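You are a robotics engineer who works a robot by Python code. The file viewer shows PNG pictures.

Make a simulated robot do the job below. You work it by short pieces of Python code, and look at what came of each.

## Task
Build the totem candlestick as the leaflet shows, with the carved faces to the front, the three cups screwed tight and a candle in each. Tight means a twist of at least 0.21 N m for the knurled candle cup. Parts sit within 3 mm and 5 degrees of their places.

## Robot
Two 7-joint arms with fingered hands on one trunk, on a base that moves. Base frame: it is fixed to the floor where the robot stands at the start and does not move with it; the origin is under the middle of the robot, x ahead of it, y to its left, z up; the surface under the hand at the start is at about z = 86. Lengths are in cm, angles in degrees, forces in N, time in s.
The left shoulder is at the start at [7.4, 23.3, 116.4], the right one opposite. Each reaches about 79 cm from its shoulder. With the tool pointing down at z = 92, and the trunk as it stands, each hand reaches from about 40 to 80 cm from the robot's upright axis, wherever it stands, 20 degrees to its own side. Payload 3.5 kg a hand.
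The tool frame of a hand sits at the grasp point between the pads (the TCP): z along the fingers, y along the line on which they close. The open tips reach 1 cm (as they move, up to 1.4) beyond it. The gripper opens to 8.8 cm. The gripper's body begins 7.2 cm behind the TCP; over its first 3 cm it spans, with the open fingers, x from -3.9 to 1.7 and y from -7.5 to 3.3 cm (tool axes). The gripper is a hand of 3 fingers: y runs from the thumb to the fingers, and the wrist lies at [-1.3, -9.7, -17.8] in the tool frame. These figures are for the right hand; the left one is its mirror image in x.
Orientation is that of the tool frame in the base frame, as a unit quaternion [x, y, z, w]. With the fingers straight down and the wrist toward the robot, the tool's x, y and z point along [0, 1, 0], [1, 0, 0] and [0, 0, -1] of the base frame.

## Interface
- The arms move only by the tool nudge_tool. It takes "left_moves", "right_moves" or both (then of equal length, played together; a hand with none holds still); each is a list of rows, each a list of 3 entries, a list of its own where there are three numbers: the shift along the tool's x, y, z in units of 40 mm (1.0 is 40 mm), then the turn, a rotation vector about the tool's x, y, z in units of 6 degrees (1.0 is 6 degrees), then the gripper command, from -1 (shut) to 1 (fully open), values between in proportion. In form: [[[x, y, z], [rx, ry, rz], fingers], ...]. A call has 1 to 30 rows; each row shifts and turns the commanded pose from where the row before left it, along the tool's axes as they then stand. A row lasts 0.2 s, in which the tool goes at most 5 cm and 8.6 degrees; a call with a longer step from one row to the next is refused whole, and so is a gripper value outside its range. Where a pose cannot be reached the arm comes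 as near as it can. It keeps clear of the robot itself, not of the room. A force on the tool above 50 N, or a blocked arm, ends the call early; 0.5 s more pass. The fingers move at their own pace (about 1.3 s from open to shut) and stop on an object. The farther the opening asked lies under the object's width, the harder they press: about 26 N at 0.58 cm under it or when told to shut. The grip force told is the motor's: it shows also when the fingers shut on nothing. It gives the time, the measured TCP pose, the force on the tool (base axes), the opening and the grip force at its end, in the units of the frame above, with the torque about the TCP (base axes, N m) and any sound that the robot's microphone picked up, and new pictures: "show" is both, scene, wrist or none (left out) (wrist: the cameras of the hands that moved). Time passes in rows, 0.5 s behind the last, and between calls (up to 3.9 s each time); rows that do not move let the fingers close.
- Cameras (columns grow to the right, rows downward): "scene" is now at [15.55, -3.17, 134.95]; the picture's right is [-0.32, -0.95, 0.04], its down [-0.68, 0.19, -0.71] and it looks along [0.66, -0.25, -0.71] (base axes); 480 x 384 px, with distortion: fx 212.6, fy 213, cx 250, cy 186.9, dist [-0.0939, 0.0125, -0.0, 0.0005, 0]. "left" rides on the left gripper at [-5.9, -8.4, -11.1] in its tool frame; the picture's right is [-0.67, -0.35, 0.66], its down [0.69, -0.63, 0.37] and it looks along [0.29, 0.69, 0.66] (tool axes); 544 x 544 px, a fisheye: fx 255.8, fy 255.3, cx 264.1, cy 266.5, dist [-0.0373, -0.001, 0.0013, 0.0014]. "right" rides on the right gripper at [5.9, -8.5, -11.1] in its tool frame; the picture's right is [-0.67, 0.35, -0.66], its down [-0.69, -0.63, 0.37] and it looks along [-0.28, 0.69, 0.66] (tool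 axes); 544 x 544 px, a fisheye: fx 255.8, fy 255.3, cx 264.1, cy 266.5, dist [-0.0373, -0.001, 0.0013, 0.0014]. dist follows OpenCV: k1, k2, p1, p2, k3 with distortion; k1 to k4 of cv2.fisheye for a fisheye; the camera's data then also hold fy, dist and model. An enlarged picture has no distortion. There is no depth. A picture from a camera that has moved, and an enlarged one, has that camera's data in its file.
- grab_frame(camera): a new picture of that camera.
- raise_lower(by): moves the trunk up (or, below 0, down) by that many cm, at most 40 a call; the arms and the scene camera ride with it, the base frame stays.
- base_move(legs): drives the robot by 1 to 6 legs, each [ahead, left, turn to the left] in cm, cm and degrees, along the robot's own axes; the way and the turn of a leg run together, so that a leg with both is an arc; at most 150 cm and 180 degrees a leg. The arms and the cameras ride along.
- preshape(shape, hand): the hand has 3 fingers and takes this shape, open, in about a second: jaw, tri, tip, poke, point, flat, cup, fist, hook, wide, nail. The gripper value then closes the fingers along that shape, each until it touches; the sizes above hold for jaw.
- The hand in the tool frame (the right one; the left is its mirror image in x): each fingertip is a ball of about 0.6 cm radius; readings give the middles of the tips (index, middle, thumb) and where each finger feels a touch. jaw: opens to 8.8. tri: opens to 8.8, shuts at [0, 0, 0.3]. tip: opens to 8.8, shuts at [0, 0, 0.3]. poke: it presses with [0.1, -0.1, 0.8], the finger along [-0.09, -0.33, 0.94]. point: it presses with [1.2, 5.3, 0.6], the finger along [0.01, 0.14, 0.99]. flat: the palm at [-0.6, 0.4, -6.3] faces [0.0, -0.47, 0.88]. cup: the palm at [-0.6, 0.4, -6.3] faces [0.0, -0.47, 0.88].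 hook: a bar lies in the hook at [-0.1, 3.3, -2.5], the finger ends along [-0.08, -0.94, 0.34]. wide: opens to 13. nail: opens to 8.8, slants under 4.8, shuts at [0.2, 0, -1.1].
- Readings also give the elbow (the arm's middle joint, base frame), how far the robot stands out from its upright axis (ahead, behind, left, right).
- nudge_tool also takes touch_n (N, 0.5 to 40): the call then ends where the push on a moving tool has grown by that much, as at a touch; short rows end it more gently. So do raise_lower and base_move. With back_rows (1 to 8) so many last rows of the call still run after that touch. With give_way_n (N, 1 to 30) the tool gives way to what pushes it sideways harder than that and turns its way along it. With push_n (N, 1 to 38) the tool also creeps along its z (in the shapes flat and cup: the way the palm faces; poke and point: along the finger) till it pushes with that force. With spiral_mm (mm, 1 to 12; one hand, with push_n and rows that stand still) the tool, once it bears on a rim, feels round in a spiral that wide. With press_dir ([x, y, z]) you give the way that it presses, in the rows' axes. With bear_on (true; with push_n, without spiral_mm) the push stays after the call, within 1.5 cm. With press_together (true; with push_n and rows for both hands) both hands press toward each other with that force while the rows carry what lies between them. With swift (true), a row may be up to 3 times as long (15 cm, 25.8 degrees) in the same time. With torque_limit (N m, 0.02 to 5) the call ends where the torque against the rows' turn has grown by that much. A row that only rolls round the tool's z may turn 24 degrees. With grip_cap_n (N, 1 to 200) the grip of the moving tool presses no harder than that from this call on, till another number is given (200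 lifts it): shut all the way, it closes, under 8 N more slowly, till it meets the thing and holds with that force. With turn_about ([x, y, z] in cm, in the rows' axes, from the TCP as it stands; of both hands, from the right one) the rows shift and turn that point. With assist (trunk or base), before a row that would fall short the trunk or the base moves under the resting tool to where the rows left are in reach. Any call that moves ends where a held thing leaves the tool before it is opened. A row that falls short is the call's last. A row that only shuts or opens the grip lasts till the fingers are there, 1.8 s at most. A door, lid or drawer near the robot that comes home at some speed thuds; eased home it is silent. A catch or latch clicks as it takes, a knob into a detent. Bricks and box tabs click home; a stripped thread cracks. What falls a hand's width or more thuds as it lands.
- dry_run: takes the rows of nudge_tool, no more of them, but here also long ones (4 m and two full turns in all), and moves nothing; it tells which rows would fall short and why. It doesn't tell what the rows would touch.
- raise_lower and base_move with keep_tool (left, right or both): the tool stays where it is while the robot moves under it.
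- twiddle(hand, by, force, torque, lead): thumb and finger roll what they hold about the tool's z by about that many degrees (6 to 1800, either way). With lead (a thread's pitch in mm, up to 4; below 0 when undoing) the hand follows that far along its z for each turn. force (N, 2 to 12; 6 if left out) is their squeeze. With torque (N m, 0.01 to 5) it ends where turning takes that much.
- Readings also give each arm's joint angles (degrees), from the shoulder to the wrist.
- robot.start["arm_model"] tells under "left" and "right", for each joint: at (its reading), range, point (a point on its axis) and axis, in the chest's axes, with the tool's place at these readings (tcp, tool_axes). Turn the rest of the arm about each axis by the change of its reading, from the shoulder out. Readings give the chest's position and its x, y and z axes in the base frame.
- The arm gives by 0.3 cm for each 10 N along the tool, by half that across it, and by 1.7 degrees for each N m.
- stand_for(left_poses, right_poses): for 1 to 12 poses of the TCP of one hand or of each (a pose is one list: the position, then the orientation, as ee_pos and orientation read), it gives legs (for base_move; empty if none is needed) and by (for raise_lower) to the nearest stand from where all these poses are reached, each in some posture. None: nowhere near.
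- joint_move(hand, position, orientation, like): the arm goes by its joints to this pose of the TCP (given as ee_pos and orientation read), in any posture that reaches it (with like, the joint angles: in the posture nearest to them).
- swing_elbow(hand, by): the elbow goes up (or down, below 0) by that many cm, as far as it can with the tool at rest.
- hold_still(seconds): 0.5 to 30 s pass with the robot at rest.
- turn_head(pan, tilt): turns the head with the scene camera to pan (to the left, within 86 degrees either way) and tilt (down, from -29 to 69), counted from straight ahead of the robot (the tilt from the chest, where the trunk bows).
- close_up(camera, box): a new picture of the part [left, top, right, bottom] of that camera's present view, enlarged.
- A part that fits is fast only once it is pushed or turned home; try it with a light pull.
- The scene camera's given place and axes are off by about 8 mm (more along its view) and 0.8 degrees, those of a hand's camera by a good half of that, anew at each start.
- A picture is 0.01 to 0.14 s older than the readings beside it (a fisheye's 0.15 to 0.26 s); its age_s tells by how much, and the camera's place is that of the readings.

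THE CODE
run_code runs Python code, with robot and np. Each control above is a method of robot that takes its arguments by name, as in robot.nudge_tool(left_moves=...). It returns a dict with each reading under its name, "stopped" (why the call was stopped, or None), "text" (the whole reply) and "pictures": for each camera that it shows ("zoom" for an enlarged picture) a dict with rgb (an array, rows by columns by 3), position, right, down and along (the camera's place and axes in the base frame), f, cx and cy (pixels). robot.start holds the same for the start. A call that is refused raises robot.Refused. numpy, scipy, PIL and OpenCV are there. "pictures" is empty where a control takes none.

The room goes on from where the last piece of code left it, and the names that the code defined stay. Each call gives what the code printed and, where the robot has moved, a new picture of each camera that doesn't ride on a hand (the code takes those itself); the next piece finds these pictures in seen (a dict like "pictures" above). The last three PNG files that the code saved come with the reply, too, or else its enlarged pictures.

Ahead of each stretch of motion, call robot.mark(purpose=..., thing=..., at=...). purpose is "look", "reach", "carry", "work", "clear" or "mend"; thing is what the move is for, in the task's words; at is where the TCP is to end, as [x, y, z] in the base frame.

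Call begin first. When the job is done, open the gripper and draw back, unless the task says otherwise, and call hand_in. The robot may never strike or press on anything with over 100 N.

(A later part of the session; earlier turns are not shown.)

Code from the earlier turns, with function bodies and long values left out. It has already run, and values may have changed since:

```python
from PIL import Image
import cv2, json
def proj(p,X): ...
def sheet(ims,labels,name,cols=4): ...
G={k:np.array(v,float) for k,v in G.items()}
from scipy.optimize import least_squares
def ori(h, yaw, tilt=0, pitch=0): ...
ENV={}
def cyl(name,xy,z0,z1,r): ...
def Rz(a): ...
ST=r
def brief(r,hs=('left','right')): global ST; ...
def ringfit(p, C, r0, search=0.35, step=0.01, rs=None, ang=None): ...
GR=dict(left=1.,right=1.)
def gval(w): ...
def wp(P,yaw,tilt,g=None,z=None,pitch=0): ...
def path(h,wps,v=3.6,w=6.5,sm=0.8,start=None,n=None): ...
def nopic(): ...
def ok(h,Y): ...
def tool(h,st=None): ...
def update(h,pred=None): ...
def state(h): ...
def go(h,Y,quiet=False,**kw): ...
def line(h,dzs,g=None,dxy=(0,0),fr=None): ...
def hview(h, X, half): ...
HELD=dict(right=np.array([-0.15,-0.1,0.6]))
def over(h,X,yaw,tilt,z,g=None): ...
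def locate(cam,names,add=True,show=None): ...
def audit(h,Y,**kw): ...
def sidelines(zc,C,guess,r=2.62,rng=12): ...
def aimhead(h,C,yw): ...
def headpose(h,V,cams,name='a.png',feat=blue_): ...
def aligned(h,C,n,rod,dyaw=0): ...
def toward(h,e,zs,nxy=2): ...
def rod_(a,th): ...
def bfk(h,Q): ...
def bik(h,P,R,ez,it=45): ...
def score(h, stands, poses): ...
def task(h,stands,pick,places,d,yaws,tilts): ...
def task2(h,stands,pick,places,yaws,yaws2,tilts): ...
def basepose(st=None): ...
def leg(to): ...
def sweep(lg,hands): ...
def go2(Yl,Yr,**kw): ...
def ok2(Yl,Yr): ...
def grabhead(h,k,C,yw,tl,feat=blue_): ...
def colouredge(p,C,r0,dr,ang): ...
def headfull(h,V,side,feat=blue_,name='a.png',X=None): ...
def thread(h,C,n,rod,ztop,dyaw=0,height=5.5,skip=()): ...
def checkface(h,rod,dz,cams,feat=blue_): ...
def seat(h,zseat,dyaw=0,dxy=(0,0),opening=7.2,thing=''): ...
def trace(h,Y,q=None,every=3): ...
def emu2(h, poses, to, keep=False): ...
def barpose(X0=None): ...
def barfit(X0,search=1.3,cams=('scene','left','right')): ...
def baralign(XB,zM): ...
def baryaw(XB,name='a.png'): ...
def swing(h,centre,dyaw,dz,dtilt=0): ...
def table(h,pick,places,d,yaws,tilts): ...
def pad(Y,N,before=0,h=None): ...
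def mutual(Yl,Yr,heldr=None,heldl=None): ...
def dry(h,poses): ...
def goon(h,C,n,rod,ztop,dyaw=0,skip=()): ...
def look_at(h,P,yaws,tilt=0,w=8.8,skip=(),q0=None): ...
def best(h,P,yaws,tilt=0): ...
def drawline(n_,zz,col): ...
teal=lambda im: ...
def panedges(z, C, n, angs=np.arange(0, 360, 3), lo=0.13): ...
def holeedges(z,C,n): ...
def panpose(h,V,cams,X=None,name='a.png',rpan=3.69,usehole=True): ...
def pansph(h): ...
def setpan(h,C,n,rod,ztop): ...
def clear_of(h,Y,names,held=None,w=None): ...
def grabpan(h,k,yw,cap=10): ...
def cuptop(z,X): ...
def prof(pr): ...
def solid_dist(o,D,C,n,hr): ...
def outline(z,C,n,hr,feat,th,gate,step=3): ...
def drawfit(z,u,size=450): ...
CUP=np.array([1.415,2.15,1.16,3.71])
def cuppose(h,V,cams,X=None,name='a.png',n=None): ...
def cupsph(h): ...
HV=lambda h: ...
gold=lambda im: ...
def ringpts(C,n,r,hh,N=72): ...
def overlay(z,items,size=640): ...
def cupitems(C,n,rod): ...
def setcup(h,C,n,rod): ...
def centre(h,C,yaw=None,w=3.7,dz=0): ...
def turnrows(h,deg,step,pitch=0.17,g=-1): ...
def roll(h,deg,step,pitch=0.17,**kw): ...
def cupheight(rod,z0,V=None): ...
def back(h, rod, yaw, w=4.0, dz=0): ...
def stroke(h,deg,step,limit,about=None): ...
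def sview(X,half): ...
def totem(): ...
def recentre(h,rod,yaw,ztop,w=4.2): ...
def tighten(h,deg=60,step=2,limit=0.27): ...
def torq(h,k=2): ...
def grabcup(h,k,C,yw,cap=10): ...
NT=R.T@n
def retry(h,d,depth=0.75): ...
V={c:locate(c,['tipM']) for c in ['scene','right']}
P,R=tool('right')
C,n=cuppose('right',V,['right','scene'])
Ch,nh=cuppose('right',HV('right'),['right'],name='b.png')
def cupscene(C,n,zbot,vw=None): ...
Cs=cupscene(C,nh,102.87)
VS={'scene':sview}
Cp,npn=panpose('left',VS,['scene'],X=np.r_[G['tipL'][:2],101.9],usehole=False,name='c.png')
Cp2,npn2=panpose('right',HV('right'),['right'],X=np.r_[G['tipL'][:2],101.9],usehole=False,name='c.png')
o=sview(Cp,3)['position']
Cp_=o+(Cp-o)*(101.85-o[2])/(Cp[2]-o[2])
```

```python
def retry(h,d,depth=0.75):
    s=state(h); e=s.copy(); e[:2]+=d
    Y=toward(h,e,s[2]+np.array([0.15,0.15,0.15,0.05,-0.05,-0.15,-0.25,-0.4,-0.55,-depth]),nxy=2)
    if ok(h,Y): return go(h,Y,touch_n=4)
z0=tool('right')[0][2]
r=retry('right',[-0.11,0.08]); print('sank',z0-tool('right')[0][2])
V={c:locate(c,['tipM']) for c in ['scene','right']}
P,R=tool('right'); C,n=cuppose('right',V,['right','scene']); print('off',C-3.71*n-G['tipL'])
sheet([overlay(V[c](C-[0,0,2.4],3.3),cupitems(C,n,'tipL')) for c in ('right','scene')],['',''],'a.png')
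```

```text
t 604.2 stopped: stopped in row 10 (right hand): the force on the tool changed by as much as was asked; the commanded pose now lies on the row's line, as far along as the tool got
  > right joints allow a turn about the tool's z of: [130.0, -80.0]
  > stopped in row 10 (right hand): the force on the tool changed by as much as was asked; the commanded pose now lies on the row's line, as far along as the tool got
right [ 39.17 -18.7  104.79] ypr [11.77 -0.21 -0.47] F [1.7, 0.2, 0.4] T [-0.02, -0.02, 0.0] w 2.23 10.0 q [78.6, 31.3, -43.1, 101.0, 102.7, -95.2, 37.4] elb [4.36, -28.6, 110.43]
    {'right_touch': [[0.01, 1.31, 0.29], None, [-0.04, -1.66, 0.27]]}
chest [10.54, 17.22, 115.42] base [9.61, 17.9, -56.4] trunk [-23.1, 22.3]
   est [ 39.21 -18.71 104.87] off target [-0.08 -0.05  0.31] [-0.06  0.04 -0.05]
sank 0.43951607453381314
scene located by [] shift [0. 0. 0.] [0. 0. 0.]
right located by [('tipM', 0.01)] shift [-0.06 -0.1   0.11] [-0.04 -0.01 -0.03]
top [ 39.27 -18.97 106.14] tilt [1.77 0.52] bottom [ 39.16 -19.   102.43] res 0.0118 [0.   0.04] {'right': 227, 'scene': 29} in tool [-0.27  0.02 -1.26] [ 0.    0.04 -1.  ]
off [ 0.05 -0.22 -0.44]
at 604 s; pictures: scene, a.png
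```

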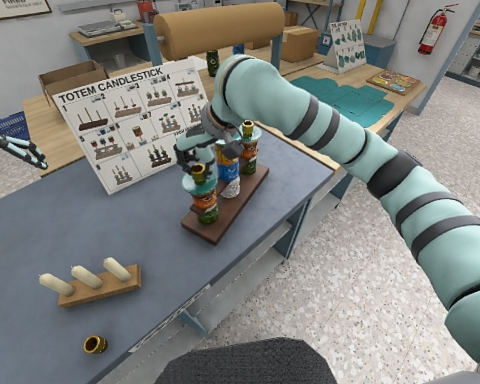

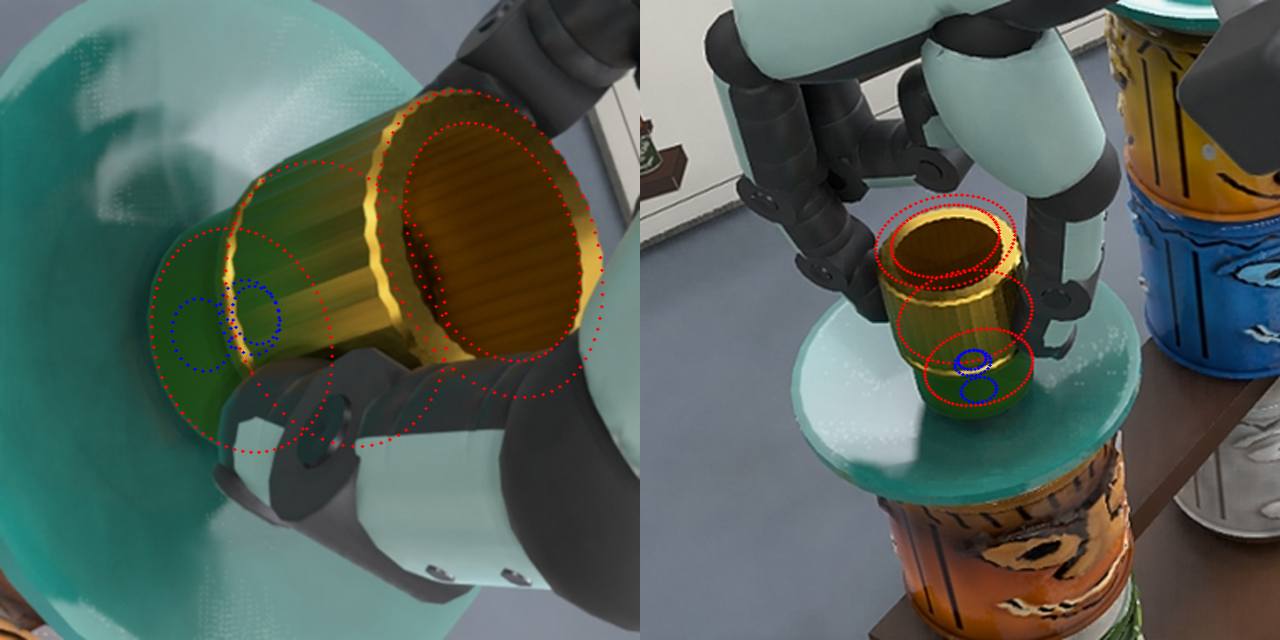

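```python
zt=cupheight('tipL',106.05,VS)
robot.mark(purpose='work',thing='candle cup',at=[39.2,-18.76,104.7])
def spin(h,rod,by):
    r=robot.twiddle(hand=h,by=by,force=6,torque=0.1,lead=1.25); brief(r,[h]); update(h); GR[h]=gval(3.2)
    cupheight(rod,G[rod][2]+2.8,VS); return r
if zt<106.25:
    s=state('right'); o=s.copy(); o[6]=gval(3.7); e=np.array(wp(G['tipL'][:2]+(Rz(s[3])@np.array([0.1,0,0]))[:2],s[3],0,gval(3.7),z=zt-0.8))
    Y=np.array([o,e])
    if ok('right',Y):
        r=go('right',Y); cupheight('tipL',106.05,VS)
        r=spin('right','tipL',1070)
nopic()
```

```text
cup top z, side error, r, score [(np.float64(106.014), 0.012, np.float64(1.093), np.float64(4.5)), (np.float64(106.017), 0.01, np.float64(1.393), np.float64(3.9))]
t 605.8 stopped: None
  > right joints allow a turn about the tool's z of: [130.0, -80.0]
right [ 39.38 -18.61 105.15] ypr [11.77  0.    0.  ] F [0.2, 1.3, 0.7] T [-0.01, 0.04, 0.0] w 3.63 0.0 q [79.5, 31.1, -43.4, 100.2, 103.5, -95.8, 37.6] elb [4.26, -28.4, 110.75]
chest [10.52, 17.21, 115.42] base [9.6, 17.9, -56.5] trunk [-23.1, 22.3]
   est [ 39.29 -18.7  105.17] off target [ 0.09  0.07 -0.04] [ 0.04 -0.07  0.02]
cup top z, side error, r, score [(np.float64(106.023), 0.019, np.float64(1.093), np.float64(4.7)), (np.float64(106.025), 0.015, np.float64(1.393), np.float64(3.9))]
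t 667.4 stopped: None
  > fingers rolled: 1056.0
  > strokes: 30
right [ 39.17 -18.8  104.67] ypr [11.77 -0.07  0.09] F [-0.2, -0.1, 0.7] T [-0.03, -0.01, -0.01] w 3.3 0.0 q [79.0, 31.1, -43.5, 100.3, 103.1, -95.5, 37.2] elb [4.43, -28.34, 110.54]
    {'right_mean force': [-0.04, 0.23, 0.07]}
chest [10.51, 17.2, 115.42] base [9.6, 17.9, -56.5] trunk [-23.1, 22.3]
cup top z, side error, r, score [(np.float64(105.545), 0.009, np.float64(1.09), np.float64(4.8)), (np.float64(105.546), 0.009, np.float64(1.385), np.float64(3.9))]
at 667 s; pictures: scene, none.png
```

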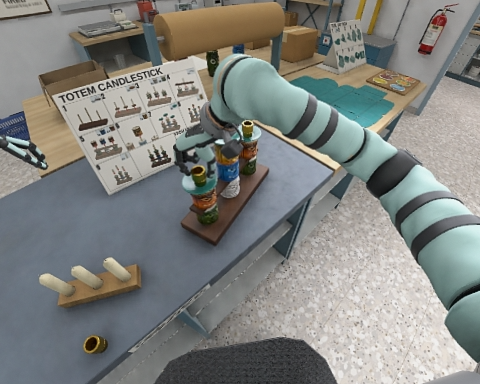

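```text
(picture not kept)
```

```python
r=tighten('right',deg=60,step=2,limit=0.3)
if r and r['stopped']: torq('right')
nopic()
```

```text
t 669.1 stopped: None
  > right joints allow a turn about the tool's z of: [130.0, -80.0]
right [ 39.08 -18.59 104.71] ypr [12.02  0.11  0.23] F [-3.0, 2.4, 0.0] T [0.0, 0.02, 0.05] w 2.08 26.1 q [79.0, 31.1, -43.6, 100.3, 103.4, -95.5, 37.2] elb [4.63, -28.27, 110.47]
    {'right_mean force': [-1.55, 1.29, 0.1], 'right_touch': [[0.05, 1.2, 0.25], None, [-0.13, -1.6, 0.2]]}
chest [10.49, 17.2, 115.32] base [9.6, 17.9, -56.5] trunk [-23.1, 22.3]
   est [ 39.13 -18.68 104.73] off target [-0.05  0.07 -0.01] [0.14 0.1  0.11]
pinch centre [-0.04 -0.2   0.23]
t 675.4 stopped: None
  > right joints allow a turn about the tool's z of: [70.0, -140.0]
right [ 39.27 -18.8  104.76] ypr [-47.69   0.19   0.17] F [1.7, 4.3, 0.0] T [-0.03, -0.04, 0.14] w 2.01 26.2 q [95.7, 31.7, -63.8, 106.9, 96.0, -115.0, 120.3] elb [7.73, -27.89, 118.32]
    {'right_touch': [[0.19, 1.18, 0.4], None, [-0.11, -1.57, 0.21]]}
chest [10.72, 17.25, 115.49] base [9.61, 17.9, -56.4] trunk [-23.1, 22.3]
   turned 59.6
['clock: 675.4', 'right_wrist_force: [1.7, 4.3, 0.0]', 'right_wrist_torque: [-0.03, -0.04, 0.14]', 'right_gripper_width: 2.01', 'right_gripper_force: 26.2', 'right_shape: tip', 'right_fingertips: [[0.25, 1.45, 0.35], [-0.69, -0.22, -4.91], [-0.08, -1.89, 0.11]]', 'right_touch: [[0.19, 1.18, 0.4], -, [-0.11, -1.57, 0.21]]', "right joints allow a turn about the tool's z of: [70.0, -140.0]"]
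at 675 s; pictures: scene, none.png
```

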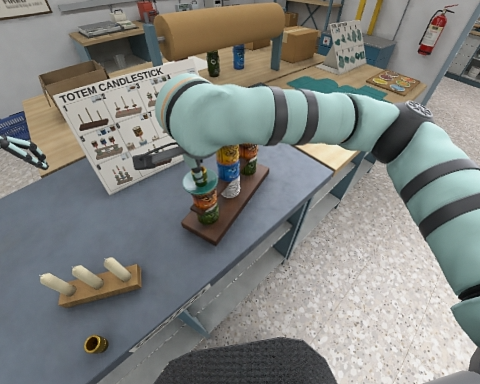

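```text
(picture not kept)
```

```python
def roll2(h,deg,step,limit,F=None,about=-0.12):
    N=int(round(deg/step)); rows=[[[0,0,0.125*deg/N/360/4],[0,0,deg/N/6],-1] for _ in range(N)]
    if F is not None:
        d=tool(h)[1].T@np.r_[F[:2],0]/30; d*=min(1,0.2/np.linalg.norm(d))
        for i in range(2): rows[i][0][0]=float(d[0]/8); rows[i][0][1]=float(d[1]/8)
    t=robot.dry_run(**{h+'_moves':rows})['text']
    if not t.startswith('every row'): print('DRY',t[:300]); return None
    y0=state(h)[3]; r=robot.nudge_tool(**{h+'_moves':rows},torque_limit=limit,turn_about=[0,about,0]); brief(r,[h]); update(h); print('   turned',round((y0-state(h)[3]+180)%360-180,1))
    print([l for l in r['text'].split('\n') if not l.startswith(('left_','right_','chest','head','stands','robot','trunk'))]); return r
audit('right',turnrows('right',30,6),w=3,skip=('panL','rodL','stackL'),dry=False)
r=roll2('right',28,2,0.17,F=np.array(r['right_wrist_force']))
torq('right'); nopic()
```

```text
right 5 rows; end q [ 109.   27.  -78.   98.  113. -124.  156.] e 0.0 elbow [ 11. -24. 124.] [(1.8, 'fing', 'panM', 3), (2.7, 'fing', 'stackM', 4), (3.5, 'body', 'panM', 2), (5.0, 'body', 'panL', 0), (5.2, 'body', 'stackM', 0), (5.2, 'fing', 'rodM', 3)]
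t 678.7 stopped: None
  > right joints allow a turn about the tool's z of: [40.0, -170.0]
right [ 39.2  -18.81 104.69] ypr [-75.75  -0.11   0.01] F [4.3, -0.6, 1.1] T [0.01, -0.01, 0.29] w 2.0 26.1 q [109.0, 26.9, -77.2, 99.2, 112.0, -124.3, 155.0] elb [10.58, -24.41, 124.46]
    {'right_touch': [[-0.06, 1.35, 0.25], None, [0.23, -1.51, 0.15]]}
chest [10.54, 17.13, 115.65] base [9.6, 17.9, -56.5] trunk [-23.1, 22.3]
   turned 28.1
['clock: 678.7', "right joints allow a turn about the tool's z of: [40.0, -170.0]"]
torque [0.22, 0.2]
at 680 s; pictures: scene, none.png
```

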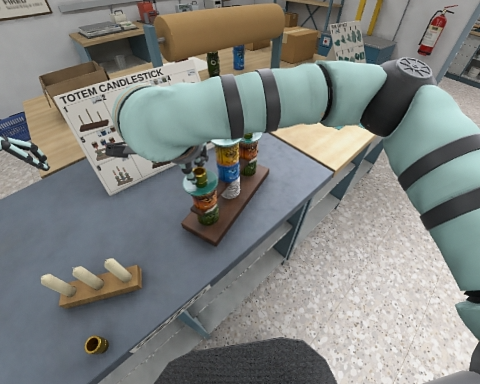

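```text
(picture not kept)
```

```python
z=sview(np.r_[G['tipM'][:2],92],19); im=cv2.resize(z['rgb'],None,fx=2,fy=2)
for k in ('c1','c2','c3','c4'): cv2.circle(im,tuple(np.round(proj(z,G[k][None])[0]*2+0.5).astype(int)),2,(255,0,0),-1)
Image.fromarray(im).save('a.png')
totem(); cupheight('tipL',105.54,VS)
for zt in (101.42,94.7):
    X=np.r_[G['tipL'][:2],zt]; zz=sview(X-[0,0,2.7],4.5); print(zt,sidelines(zz,X,85.3))
```

```text
cup1 [-0.01  0.02  0.  ] 1.093 5.5
tipL [-0.39  0.41  0.  ] 0.324 2.3
tipM [-0.5  -0.51  0.  ] 0.289 0.8
cup top z, side error, r, score [(np.float64(105.542), 0.003, np.float64(1.094), np.float64(3.5)), (np.float64(105.543), 0.008, np.float64(1.387), np.float64(3.4))]
101.42 (np.float64(86.5), np.float64(8.5), np.float64(-0.66))
94.7 (np.float64(81.9), np.float64(9.75), np.float64(-1.03))
at 680 s; pictures: a.png
```

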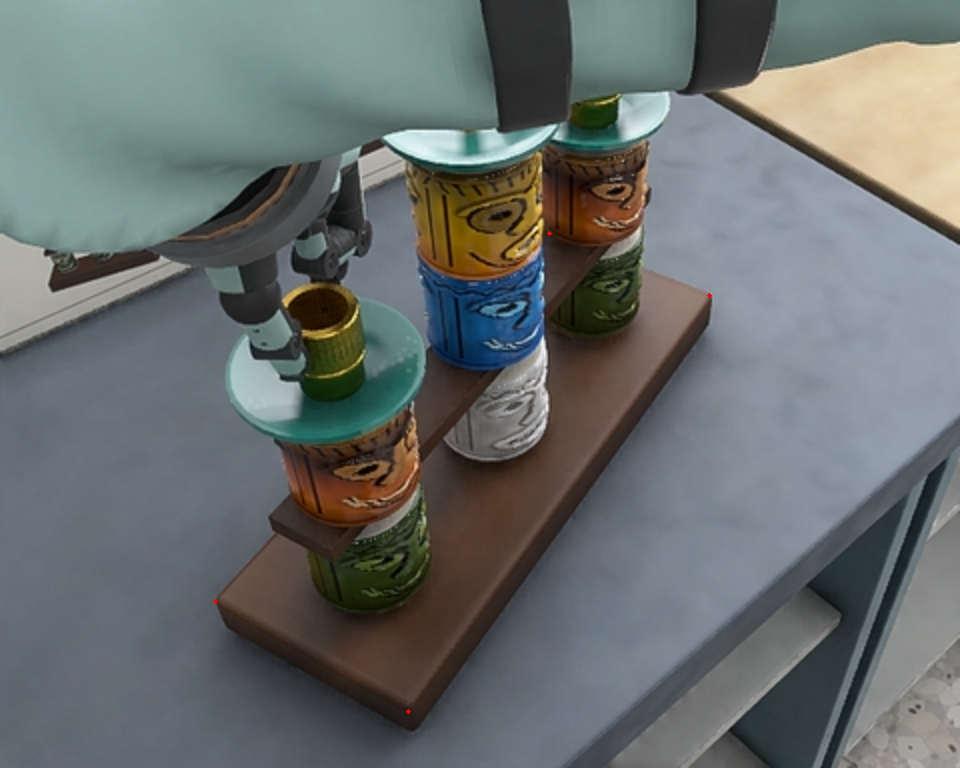

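```python
r=robot.hold_still(seconds=0.5); print(r['right_mean force'],r['right_wrist_torque'])
r=roll2('right',10,1.25,0.1,F=np.array(r['right_mean force']))
torq('right',3); nopic()
```

```text
[4.48, -0.65, -0.16] [0.0, -0.04, 0.17]
t 682.2 stopped: None
  > right joints allow a turn about the tool's z of: [30.0, -180.0]
right [ 39.49 -19.19 104.86] ypr [-86.1   -0.12  -0.23] F [8.5, -8.7, 2.1] T [-0.03, -0.01, 0.03] w 1.03 0.0 q [114.7, 24.6, -81.7, 94.4, 120.1, -126.4, 164.9] elb [12.3, -23.2, 126.16]
chest [10.98, 16.88, 115.27] base [9.61, 17.88, -56.5] trunk [-23.1, 22.3]
   turned 10.4
['clock: 682.2', "right joints allow a turn about the tool's z of: [30.0, -180.0]"]
torque [0.03, 0.05, 0.05]
at 684 s; pictures: scene, none.png
```

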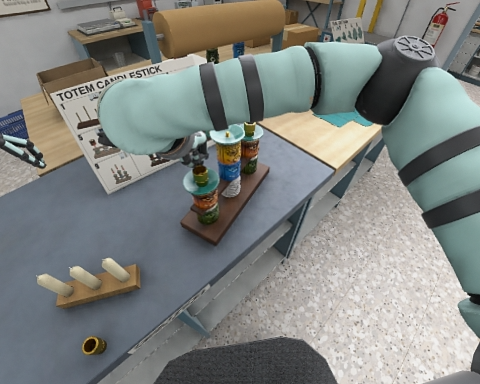

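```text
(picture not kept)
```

```python
r=robot.grab_frame(camera='right')
print({k:v for k,v in ST.items() if k.startswith('right')})
z=sview(np.r_[G['tipM'][:2],92],19); im=cv2.resize(z['rgb'],None,fx=2,fy=2)
for k in ('c1','c2','c3','c4'): cv2.circle(im,tuple(np.round(proj(z,G[k][None])[0]*2+0.5).astype(int)),2,(255,0,0),-1)
Image.fromarray(im).save('a.png')
X=np.r_[G['tipL'][:2],105.54]; print(ringfit(sview(X,2.5),X,1.087,0.9))
Image.fromarray(np.hstack([cv2.resize(hview('right',X-[0,0,1],4)['rgb'],(600,600)),cv2.resize(sview(X,4)['rgb'],(750,600))])).save('b.png')
```

```text
{'right_ee_pos': [39.49, -19.19, 104.86], 'right_orientation': [0.999, 0.034, -0.001, 0.002], 'right_wrist_force': [8.5, -8.7, 2.1], 'right_wrist_torque': [-0.03, -0.01, 0.03], 'right_gripper_width': 1.03, 'right_gripper_force': 0.0, 'right_shape': 'tip', 'right_fingertips': [[0.11, 0.57, 0.16], [-0.69, -0.22, -4.91], [0.81, 0.39, -0.37]], 'right_joint angles': [114.7, 24.6, -81.7, 94.4, 120.1, -126.4, 164.9], 'right_elbow': [12.3, -23.2, 126.16], "right joints allow a turn about the tool's z of": [30.0, -180.0]}
(array([ 38.62, -18.8 , 105.54]), np.float64(1.1120114142969937), np.float64(2.6938096051003315))
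at 684 s; pictures: a.png, b.png
```

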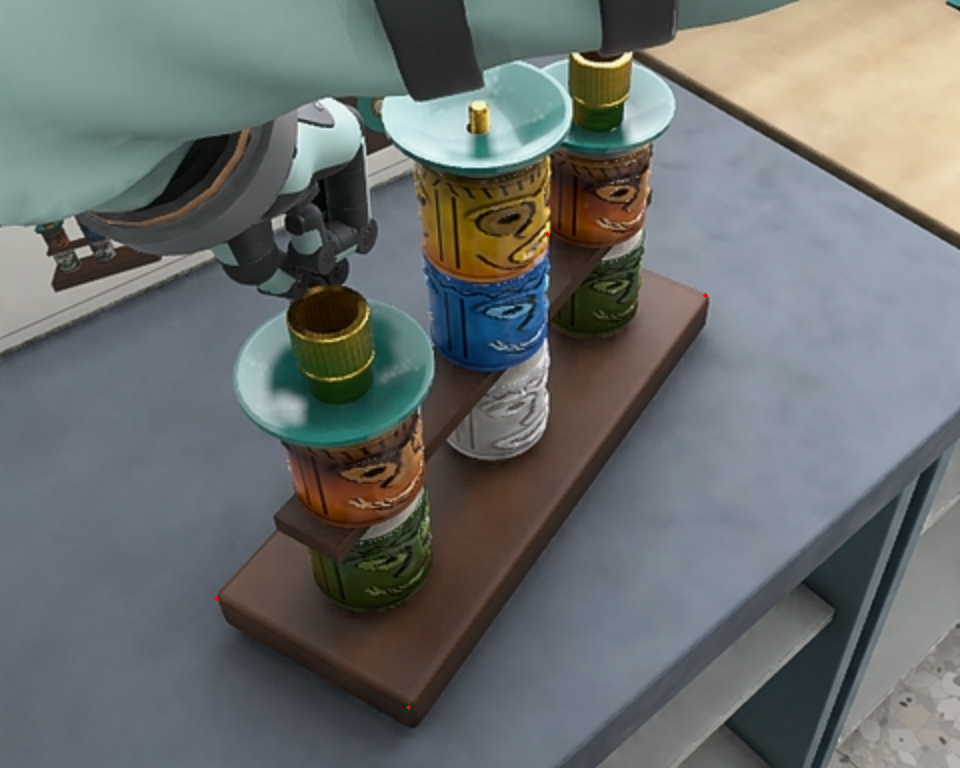

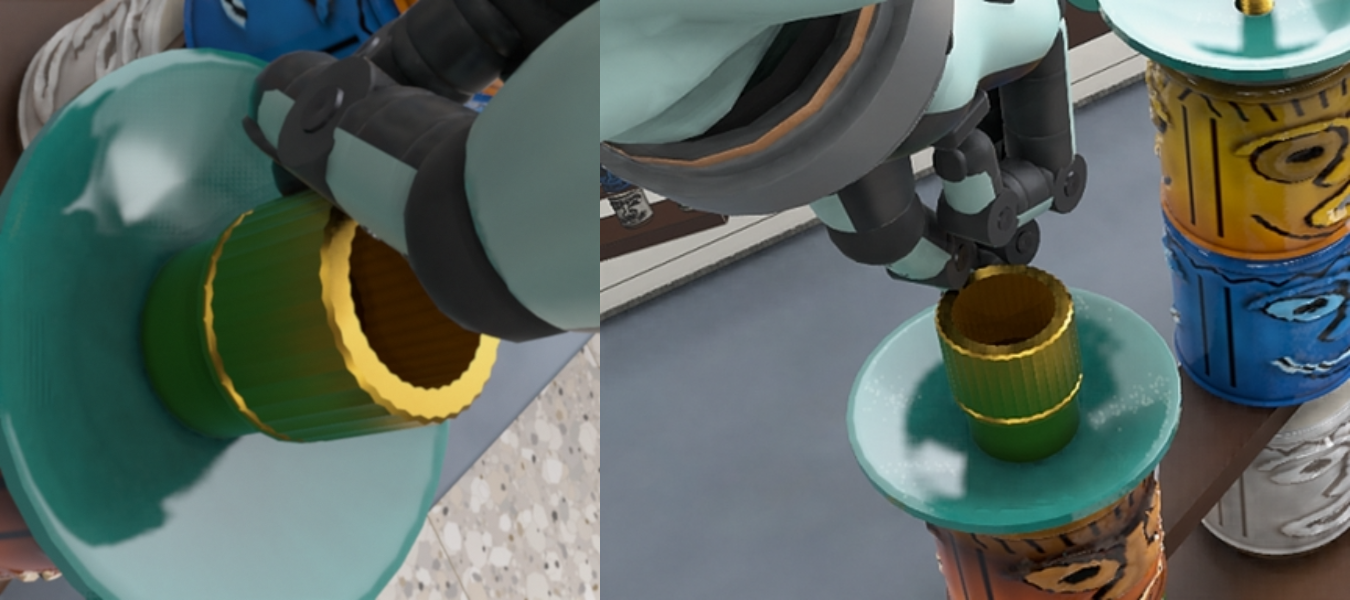

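```python
robot.mark(purpose='mend',thing='candle cup',at=[40.9,-19.6,104.9])
update('right'); s=state('right'); Y=np.array([s+np.r_[np.array([1.45,-0.45])*u,0,0,0,0,0] for u in np.linspace(0,1,9)[1:]])
audit('right',Y,w=1,skip=('panL','rodL','stackL'),dry=False)
if ok('right',Y):
    r=go('right',Y); print(r['right_fingertips'])
    z=sview(np.r_[G['tipM'][:2],92],19); im=cv2.resize(z['rgb'],None,fx=2,fy=2)
    for k in ('c1','c2','c3','c4'): cv2.circle(im,tuple(np.round(proj(z,G[k][None])[0]*2+0.5).astype(int)),2,(255,0,0),-1)
    Image.fromarray(im).save('a.png')
    X=np.r_[G['tipL'][:2],105.54]; print(ringfit(sview(X,2.5),X,1.087,0.9)); totem()
```

```text
right 8 rows; end q [ 124.   23.  -94.   90.  119. -108.  154.] e 0.0 elbow [ 14. -21. 130.] [(2.0, 'fing', 'panM', 3), (3.1, 'fing', 'stackM', 6), (3.2, 'body', 'panM', 6), (4.9, 'body', 'stackM', 3), (5.0, 'body', 'panL', 0), (5.3, 'fing', 'rodM', 2)]
t 685.2 stopped: stopped in row 6 (right hand): the held thing left the tool; the commanded pose is now the measured one
  > right joints allow a turn about the tool's z of: [30.0, -180.0]
  > stopped in row 6 (right hand): the held thing left the tool; the commanded pose is now the measured one
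right [ 40.12 -19.43 104.59] ypr [-86.1   -0.23  -0.11] F [3.4, -4.5, -1.7] T [-0.04, -0.03, 0.0] w 0.36 26.2 q [114.1, 23.7, -81.6, 92.3, 119.1, -126.0, 163.4] elb [12.4, -23.07, 125.54]
chest [10.87, 16.87, 115.15] base [9.6, 17.9, -56.4] trunk [-22.9, 22.6]
   est [ 40.16 -19.45 104.58] off target [-0.86  0.22 -0.16] [ 0.01 -0.07  0.13]
[[0.09, 0.41, 0.09], [-0.78, -0.25, -4.89], [0.86, 1.0, -0.38]]
(array([ 39.02, -18.74, 105.54]), np.float64(1.0968416339754157), np.float64(2.3841665853895195))
cup1 [-0.01  0.02  0.  ] 1.094 5.6
tipL [-0.51  0.41  0.  ] 0.303 2.3
tipM [-0.05  0.05  0.  ] 0.297 4.2
at 685 s; pictures: scene, a.png
```

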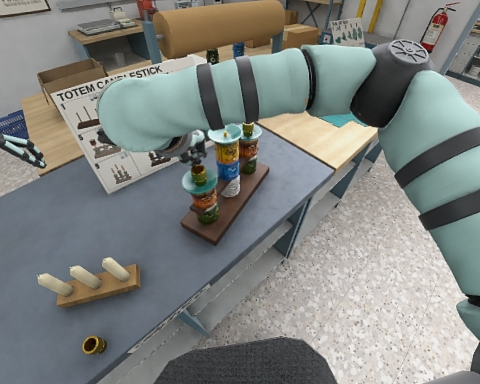

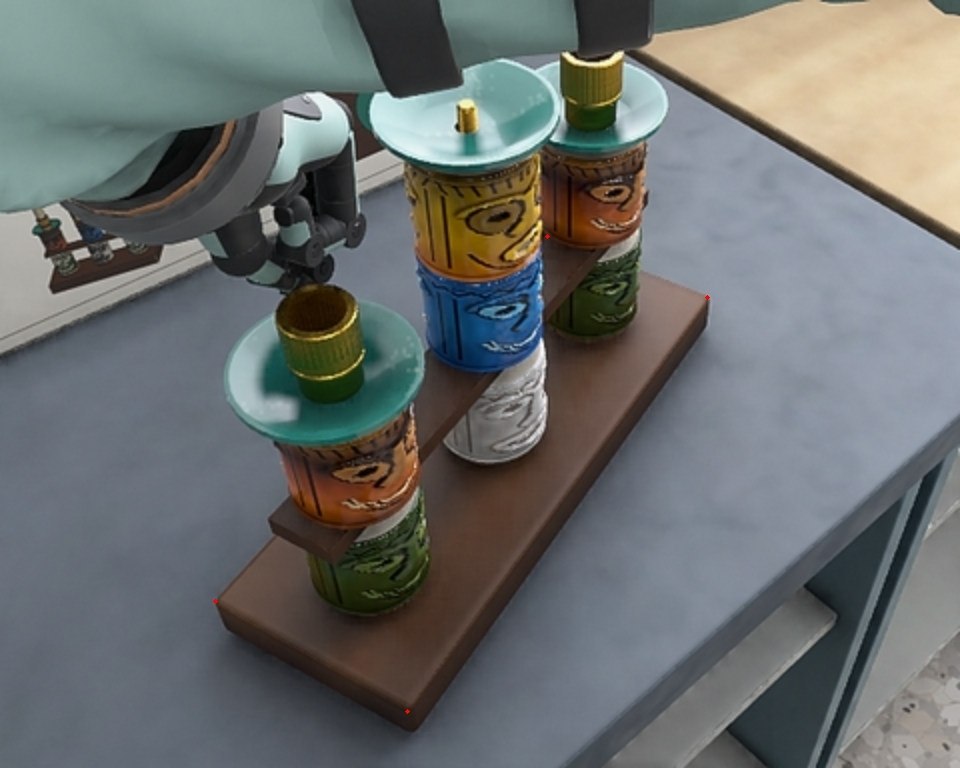

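```python
s=state('right'); yw=5
xy=G['tipL'][:2]+(Rz(yw)@np.array([0.12,0.12,0]))[:2]
Y=path('right',[wp(s[:2]+[0.9,-0.2],s[3],0,z=s[2]+0.1),wp(s[:2]+[1.0,0],s[3]+3,0,z=107.6),wp(xy,yw,0,z=107.8)],v=[0.5,1.2,2],w=7,sm=0.6); Y=np.r_[Y,Y[-1:]]
audit('right',Y,w=1,skip=('panL','rodL','stackL'),dry=False)
if ok('right',Y):
    r=go('right',Y)
    if r['stopped'] and 'left the tool' in r['stopped']: print('early stop')
    elif not r['stopped']:
        r=robot.preshape(shape='jaw',hand='right'); GR['right']=1; brief(r,['right']); update('right'); print(r['right_fingertips'])
        cyl('cupL',G['tipL'],101.9,105.6,1.42)
        X=np.r_[G['tipL'][:2],105.54]; print(ringfit(sview(X,2.5),X,1.087,0.5)); totem()
        C,n=cuppose('right',HV('right'),['right'],X=X)
```

```text
right 20 rows; end q [ 91.  39. -55. 102. 106. -85.  45.] e 0.0 elbow [  4. -30. 117.] [(2.0, 'fing', 'panM', 0), (3.1, 'body', 'panM', 0), (3.1, 'fing', 'stackM', 0), (4.8, 'body', 'stackM', 0), (4.9, 'body', 'panL', 0), (5.2, 'fing', 'rodM', 0)]
t 689.3 stopped: None
  > right joints allow a turn about the tool's z of: [120.0, -80.0]
right [ 39.27 -18.28 107.77] ypr [ 4.94 -0.08 -0.08] F [0.0, -0.2, 0.1] T [0.01, -0.01, 0.03] w 0.02 26.0 q [82.4, 30.6, -41.3, 101.7, 103.4, -101.3, 49.1] elb [5.4, -28.35, 112.36]
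chest [10.61, 17.09, 115.29] base [9.6, 17.9, -56.5] trunk [-22.9, 22.6]
   est [ 39.26 -18.49 107.81] off target [0.04 0.16 0.01] [-0.04  0.01 -0.07]
t 690.2 stopped: None
right [ 39.28 -18.27 107.79] ypr [4.94 0.   0.  ] F [0.2, -0.1, -0.4] T [0.02, -0.01, 0.02] w 8.01 0.0 q [82.4, 30.6, -41.3, 101.7, 103.4, -101.3, 49.2] elb [5.4, -28.35, 112.36]
chest [10.61, 17.09, 115.29] base [9.6, 17.9, -56.5] trunk [-22.9, 22.6]
[[0.42, 4.63, 0.32], [-0.88, 4.27, 0.42], [0.02, -4.41, 0.32]]
(array([ 39.02, -18.75, 105.54]), np.float64(1.0946549704267923), np.float64(6.176822138641327))
cup1 [-0.02  0.02  0.  ] 1.093 5.6
tipL [-0.51  0.4   0.  ] 0.304 2.3
tipM [0.41 0.51 0.  ] 0.272 0.6
top [ 39.06 -18.74 105.51] tilt [-0.27  0.15] bottom [ 39.08 -18.75 101.8 ] res 0.0084 [0.01] {'right': 218} in tool [-0.36 -0.27  2.31] [ 0. -0. -1.]
at 693 s; pictures: scene, a.png
```

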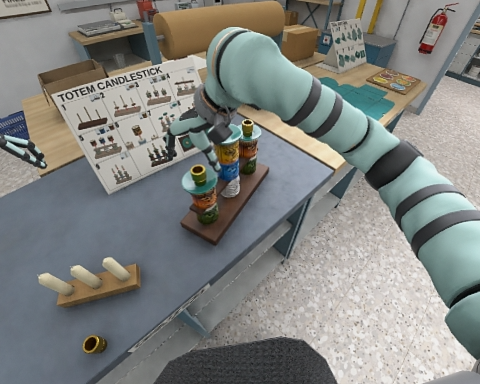

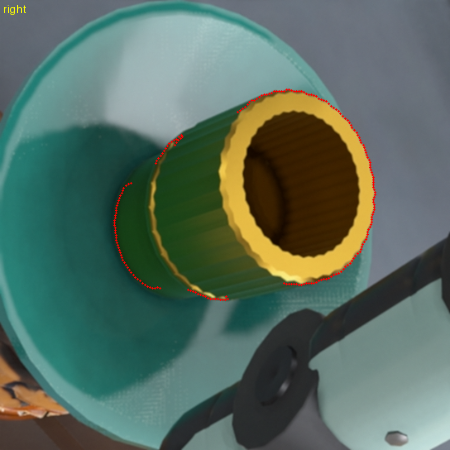

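```python
G['tipL'][:2]=[39.03,-18.76]
def jawgrip(h,C,yaw):
    R=ori(h,yaw,0); P=C-R@np.array([-0.13,-0.14,-0.8]); s=state(h)
    Y=path(h,[wp(P,yaw,0,gval(5.2),z=s[2]-1.2),wp(P,yaw,0,gval(4.2))],v=1.2,sm=0.6); Y=np.r_[Y,Y[-1:]]
    if not ok(h,Y): return None
    r=go(h,Y)
    if r['stopped']: return None
    r=go(h,line(h,[0]*5,g=-1),grip_cap_n=200); print(r[h+'_fingertips']); return r
robot.mark(purpose='work',thing='candle cup',at=[39.15,-18.6,104.7])
r=jawgrip('right',C,5)
C,n=cuppose('right',HV('right'),['right'],X=C)
```

```text
t 694.8 stopped: None
  > right joints allow a turn about the tool's z of: [120.0, -90.0]
right [ 39.1  -18.73 104.8 ] ypr [ 4.94 -0.01 -0.16] F [-0.4, -0.2, -0.3] T [-0.02, 0.01, -0.03] w 4.06 0.1 q [77.8, 29.8, -41.5, 103.0, 99.2, -100.0, 47.3] elb [4.96, -28.23, 109.56]
chest [10.67, 16.98, 115.18] base [9.6, 17.9, -56.5] trunk [-22.9, 22.6]
   est [ 39.14 -18.7  104.72] off target [-0.05 -0.1   0.01] [-0.07 -0.01 -0.1 ]
t 697.1 stopped: None
  > right joints allow a turn about the tool's z of: [120.0, -90.0]
right [ 39.1  -18.74 104.79] ypr [ 4.78  0.07 -0.25] F [-0.2, -1.2, -0.1] T [-0.01, -0.02, 0.05] w 1.9 22.0 q [77.8, 29.8, -41.5, 103.0, 99.2, -100.0, 47.3] elb [4.96, -28.23, 109.56]
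    {'right_mean force': [0.09, -0.09, -0.08], 'right_touch': [[0.4, 1.22, 0.33], [-0.8, 1.05, 0.27], [-0.01, -1.58, 0.21]]}
chest [10.68, 16.97, 115.18] base [9.6, 17.9, -56.5] trunk [-22.9, 22.6]
   est [ 39.12 -18.74 104.73] off target [-0.02 -0.05  0.  ] [-0.07  0.03 -0.06]
[[0.4, 1.39, 0.29], [-0.99, 1.3, 0.32], [-0.04, -1.97, 0.18]]
top [ 39.01 -18.73 105.56] tilt [0.11 0.54] bottom [ 39.   -18.76 101.85] res 0.0087 [-0.] {'right': 153} in tool [ 0.02 -0.11 -0.83] [ 0.01  0.01 -1.  ]
at 697 s; pictures: scene, a.png
```

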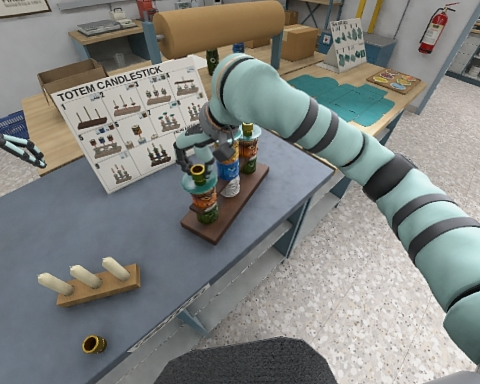

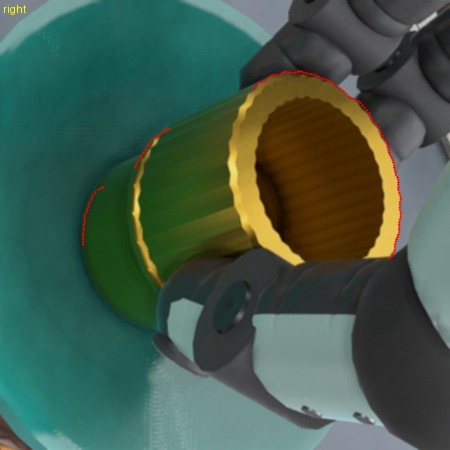

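```python
r=roll2('right',20,2,0.29,about=-0.11); print(r['right_fingertips'])
torq('right',3); nopic()
```

```text
t 699.8 stopped: None
  > right joints allow a turn about the tool's z of: [100.0, -110.0]
right [ 39.23 -18.59 104.76] ypr [-14.54  -0.09   0.07] F [2.6, 2.8, 1.7] T [0.03, -0.04, 0.27] w 1.76 25.9 q [82.1, 31.4, -47.8, 107.2, 92.6, -103.9, 73.7] elb [4.86, -28.76, 111.39]
    {'right_touch': [[0.21, 1.26, 0.26], [-0.9, 1.13, 0.35], [-0.28, -1.61, 0.15]]}
chest [10.66, 17.04, 115.09] base [9.6, 17.9, -56.4] trunk [-22.9, 22.6]
   turned 19.4
['clock: 699.8', "right joints allow a turn about the tool's z of: [100.0, -110.0]"]
[[0.15, 1.39, 0.28], [-0.94, 1.36, 0.28], [-0.44, -2.01, 0.3]]
torque [0.27, 0.27, 0.28]
at 701 s; pictures: scene, none.png
```

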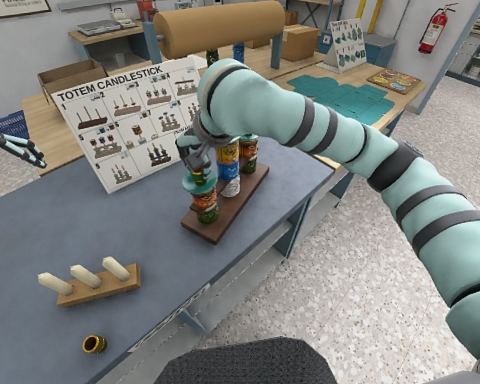

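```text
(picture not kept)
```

```python
robot.mark(purpose='clear',thing='candle cup',at=[38,-14,108.5])
r=go('right',line('right',[0],g=gval(4.8)))
s=state('right'); yw=10
Y=path('right',[wp(s[:2],s[3],0,z=108),wp([36,-8],-6,0,z=106),wp([37,5],4,0,z=99),wp(G['cup1'][:2]+[-1.5,-1.5],yw,0,z=95.5),wp(G['cup1'],yw,0,z=94.5),wp(G['cup1'],yw,0,z=92.5)],v=[2.2,3.4,3.8,3.4,2.6,2]); Y=np.r_[Y,Y[-1:]]
audit('right',Y,dry=False); m=clear_of('right',Y,('panM','can3','can2','rack','left arm'))
robot.mark(purpose='reach',thing='candle cup',at=[43.7,14.85,89.0])
if m>2 and ok('right',Y):
    r=go('right',Y)
    r=robot.preshape(shape='tip',hand='right'); GR['right']=1; brief(r,['right']); update('right')
    C,n=cuppose('right',HV('right'),['right'],X=G['cup1'])
    for k,zt in (('tipL',105.54),('tipR',105.54)):
        X=np.r_[G[k][:2],zt]; print(k,ringfit(sview(X,2.5),X,1.087,0.5))
    print(ringfit(sview(G['tipM'],1.2),G['tipM'],0.295,0.5))
```

```text
t 702.6 stopped: None
  > right joints allow a turn about the tool's z of: [100.0, -110.0]
right [ 39.19 -18.65 104.79] ypr [-14.95   0.05   0.25] F [0.1, 0.0, -0.6] T [0.04, 0.02, -0.01] w 4.73 0.2 q [82.2, 31.5, -48.0, 107.3, 92.6, -104.1, 74.3] elb [5.3, -28.58, 111.78]
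    {'right_mean force': [0.7, 0.74, 0.39]}
chest [10.66, 16.97, 115.17] base [9.6, 17.9, -56.5] trunk [-22.9, 22.6]
   est [ 39.15 -18.72 104.77] off target [-0.06 -0.04  0.02] [-0.3   0.03  0.07]
right 17 rows; end q [ 85. -10. -74.  99.  69. -93.  85.] e 0.0 elbow [ 20. -13. 107.] [(0.9, 'fing', 'cupL', 0), (1.5, 'fing', 'panL', 0), (2.3, 'fing', 'cup1', 15), (2.8, 'fing', 'rodL', 0), (2.9, 'fing', 'stackL', 0), (3.3, 'body', 'cupL', 0)]
{'panM': (4.4, 'fing', 0), 'can3': (5.3, 'fing', 9), 'left arm': (19.3, 'body', 13), 'rack': (7.1, 'fing', 15), 'can2': (6.4, 'fing', 11)}
t 706.3 stopped: None
  > right joints allow a turn about the tool's z of: [10.0, -80.0]
right [43.61 14.87 92.34] ypr [ 9.98 -0.59 -0.19] F [0.1, -0.1, -0.4] T [0.0, -0.02, -0.04] w 4.76 0.2 q [99.2, -7.3, -80.3, 99.7, 71.4, -80.8, 91.0] elb [21.36, -13.56, 113.27]
chest [10.73, 17.26, 115.12] base [9.6, 17.9, -56.4] trunk [-22.9, 22.6]
   est [43.63 14.85 92.41] off target [-0.01  0.01 -0.09] [-0.05 -0.39 -0.16]
t 707.2 stopped: None
right [43.63 14.86 92.37] ypr [ 9.82 -0.42 -0.21] F [-0.2, 0.4, -0.2] T [0.02, 0.0, -0.03] w 8.01 0.0 q [99.1, -7.3, -80.3, 99.7, 71.4, -80.8, 91.0] elb [21.36, -13.56, 113.27]
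chest [10.75, 17.25, 115.11] base [9.6, 17.9, -56.5] trunk [-22.9, 22.6]
top [43.55 14.89 89.68] tilt [ 0.08 -0.1 ] bottom [43.55 14.89 85.97] res 0.0097 [-0.] {'right': 272} in tool [ 0.08 -0.08  2.69] [-0.01  0.01 -1.  ]
tipL (array([ 39.03, -18.74, 105.54]), np.float64(1.0910770779544374), np.float64(6.194455070056281))
tipR (array([ 37.43, -38.66, 105.54]), np.float64(1.088531644037645), np.float64(6.084874208316225))
(array([ 38.23, -28.7 , 108.37]), np.float64(0.29636255706257897), np.float64(4.138021992284054))
at 707 s; pictures: scene, a.png
```

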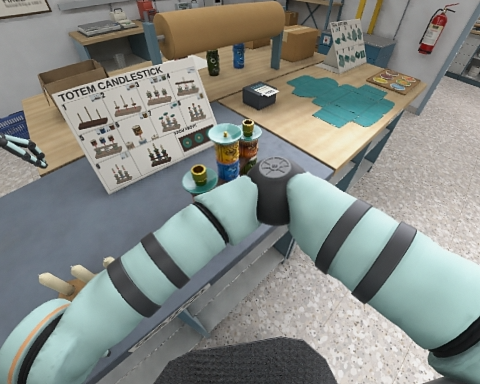

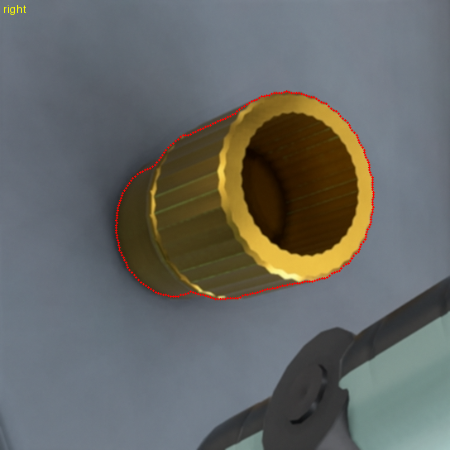

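```python
G['tipL'][:2]=[39.035,-18.75]; G['tipM'][:2]=[38.235,-28.715]; G['tipR'][:2]=[37.435,-38.675]
def grabcup(h,k,C,yw,cap=10):
    xy=C[:2]+(Rz(yw)@np.array([0.12,0.0,0]))[:2]
    Y=path(h,[wp(xy,yw,0,gval(5.5),z=state(h)[2]-1.2),wp(xy,yw,0,gval(4.4),z=C[2]-0.8)],v=1.3,sm=0.6)
    if not ok(h,Y): return False
    r=go(h,Y)
    if r['stopped']: return False
    r=go(h,line(h,[0]*4,g=-1),grip_cap_n=cap)
    C,n=cuppose(h,HV(h),[h],X=C); P,R=tool(h); HELD[h]=R.T@(C-P); print(r[h+'_fingertips'])
    good=r[h+'_gripper_force']>cap*0.7 and r[h+'_gripper_width']>2 and n[2]>0.995
    if good: ENV.pop(k)
    return good
print(grabcup('right','cup1',C,10))
```

```text
t 708.8 stopped: None
  > right joints allow a turn about the tool's z of: [10.0, -80.0]
right [43.7  14.82 88.88] ypr [ 9.82  0.07 -0.09] F [0.6, -0.4, -1.7] T [0.01, 0.01, -0.02] w 3.39 0.0 q [100.9, -8.0, -87.1, 97.8, 67.1, -72.5, 93.2] elb [21.55, -12.94, 113.47]
    {'right_touch': [[0.08, 1.27, 0.18], None, [0.03, -1.57, 0.25]]}
chest [10.71, 17.21, 115.14] base [9.6, 17.9, -56.5] trunk [-22.9, 22.6]
   est [43.68 14.88 88.86] off target [ 0.01 -0.03 -0.02] [-0.11  0.04 -0.02]
t 711.0 stopped: None
  > right joints allow a turn about the tool's z of: [10.0, -80.0]
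right [43.7  14.82 88.9 ] ypr [ 9.82  0.24 -0.1 ] F [1.2, 0.1, -0.2] T [0.01, -0.03, -0.02] w 2.32 10.1 q [100.9, -8.0, -87.1, 97.9, 67.0, -72.5, 93.2] elb [21.55, -12.94, 113.47]
    {'right_mean force': [-0.04, -0.13, -0.04], 'right_touch': [[0.06, 1.39, 0.27], None, [0.01, -1.44, 0.23]]}
chest [10.71, 17.21, 115.14] base [9.6, 17.9, -56.5] trunk [-22.9, 22.6]
   est [43.68 14.86 88.86] off target [ 0.   -0.01 -0.  ] [-0.04  0.07 -0.02]
top [43.82 14.94 89.51] tilt [0.67 0.72] bottom [43.77 14.9  85.81] res 0.0071 [0.02] {'right': 248} in tool [ 0.06  0.15 -0.66] [ 0.01  0.01 -1.  ]
[[0.02, 1.68, 0.21], [-0.75, -0.22, -4.71], [-0.01, -1.9, 0.2]]
True
at 711 s; pictures: scene, a.png
```

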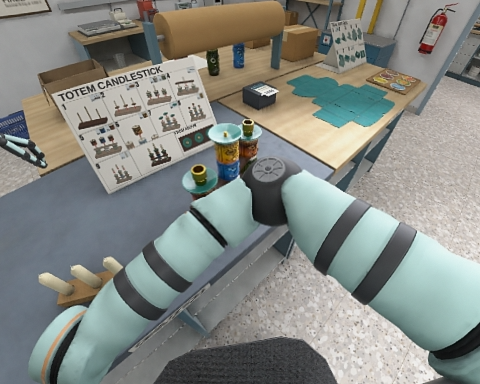

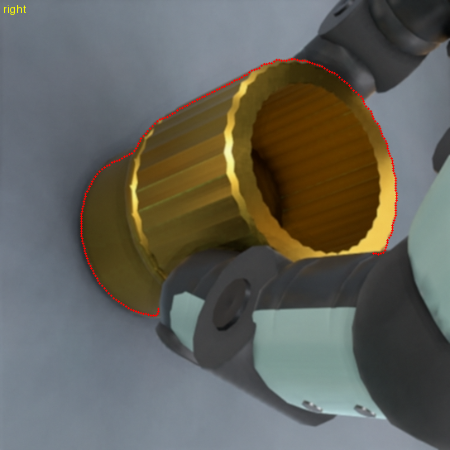

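```python
s=state('right'); yw=14; e=over('right',G['tipM'],yw,0,z=112.2)
Y=path('right',[wp(s[:2],s[3],0,z=90.8),wp([41.5,11],s[3],0,z=96),wp([36.5,-2],10,0,z=105),wp([36.5,-18],12,0,z=113.8),wp(np.array(e[:2])+[0,0.8],yw,0,z=114.2),e],v=[1.4,3,3.6,3.6,2.8,1.5]); Y=np.r_[Y,Y[-1:]]
audit('right',Y,held=cupsph('right'),w=3.4,dry=False); m=clear_of('right',Y,('panL','cupL','can3','can2','rack','left arm','cupR','panR'),held=cupsph('right'),w=3.4)
robot.mark(purpose='carry',thing='candle cup',at=[float(e[0]),float(e[1]),110.9])
if m>2 and ok('right',Y):
    r=go('right',Y)
    V={'scene':sview,'right':lambda X,half:hview('right',X,half)}
    C,n=cuppose('right',V,['right','scene']); print('off',C-3.71*n-G['tipM'])
    sheet([overlay(V[c](C-[0,0,2.4],3.3),cupitems(C,n,'tipM')) for c in ('right','scene')],['',''],'a.png')
```

```text
right 22 rows; end q [ 98.  45. -59.  79. 128. -84.  10.] e 0.0 elbow [  2. -29. 122.] [(0.4, 'held', 'panM', 20), (0.4, 'held', 'rodM', 20), (1.8, 'held', 'stackM', 20), (2.9, 'fing', 'panM', 20), (3.4, 'fing', 'rodM', 20), (4.1, 'held', 'cupL', 13)]
{'rack': (6.2, 'fing', 0), 'can2': (5.5, 'fing', 4), 'can3': (4.6, 'fing', 6), 'panL': (5.3, 'held', 12), 'cupL': (4.1, 'held', 13), 'left arm': (19.3, 'body', 4), 'panR': (8.2, 'held', 20), 'cupR': (8.3, 'held', 20)}
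t 715.7 stopped: None
  > right joints allow a turn about the tool's z of: [150.0, -50.0]
right [ 38.28 -28.87 111.99] ypr [14.13  0.11  0.23] F [0.3, 0.4, 0.0] T [0.03, 0.0, 0.02] w 2.28 10.0 q [99.0, 44.9, -60.2, 79.6, 128.6, -83.2, 10.0] elb [1.22, -29.73, 122.1]
    {'right_touch': [[0.06, 1.24, 0.33], None, [-0.06, -1.49, 0.22]]}
chest [10.64, 16.99, 115.16] base [9.6, 17.9, -56.5] trunk [-22.9, 22.6]
   est [ 38.18 -28.83 112.06] off target [ 0.08 -0.02 -0.14] [0.12 0.13 0.12]
top [ 38.4  -28.84 112.64] tilt [1.37 1.85] bottom [ 38.31 -28.96 108.93] res 0.014 [0.02 0.02] {'right': 211, 'scene': 70} in tool [-0.06  0.2  -0.58] [ 0.03  0.03 -1.  ]
off [ 0.07 -0.25  0.56]
at 716 s; pictures: scene, a.png
```

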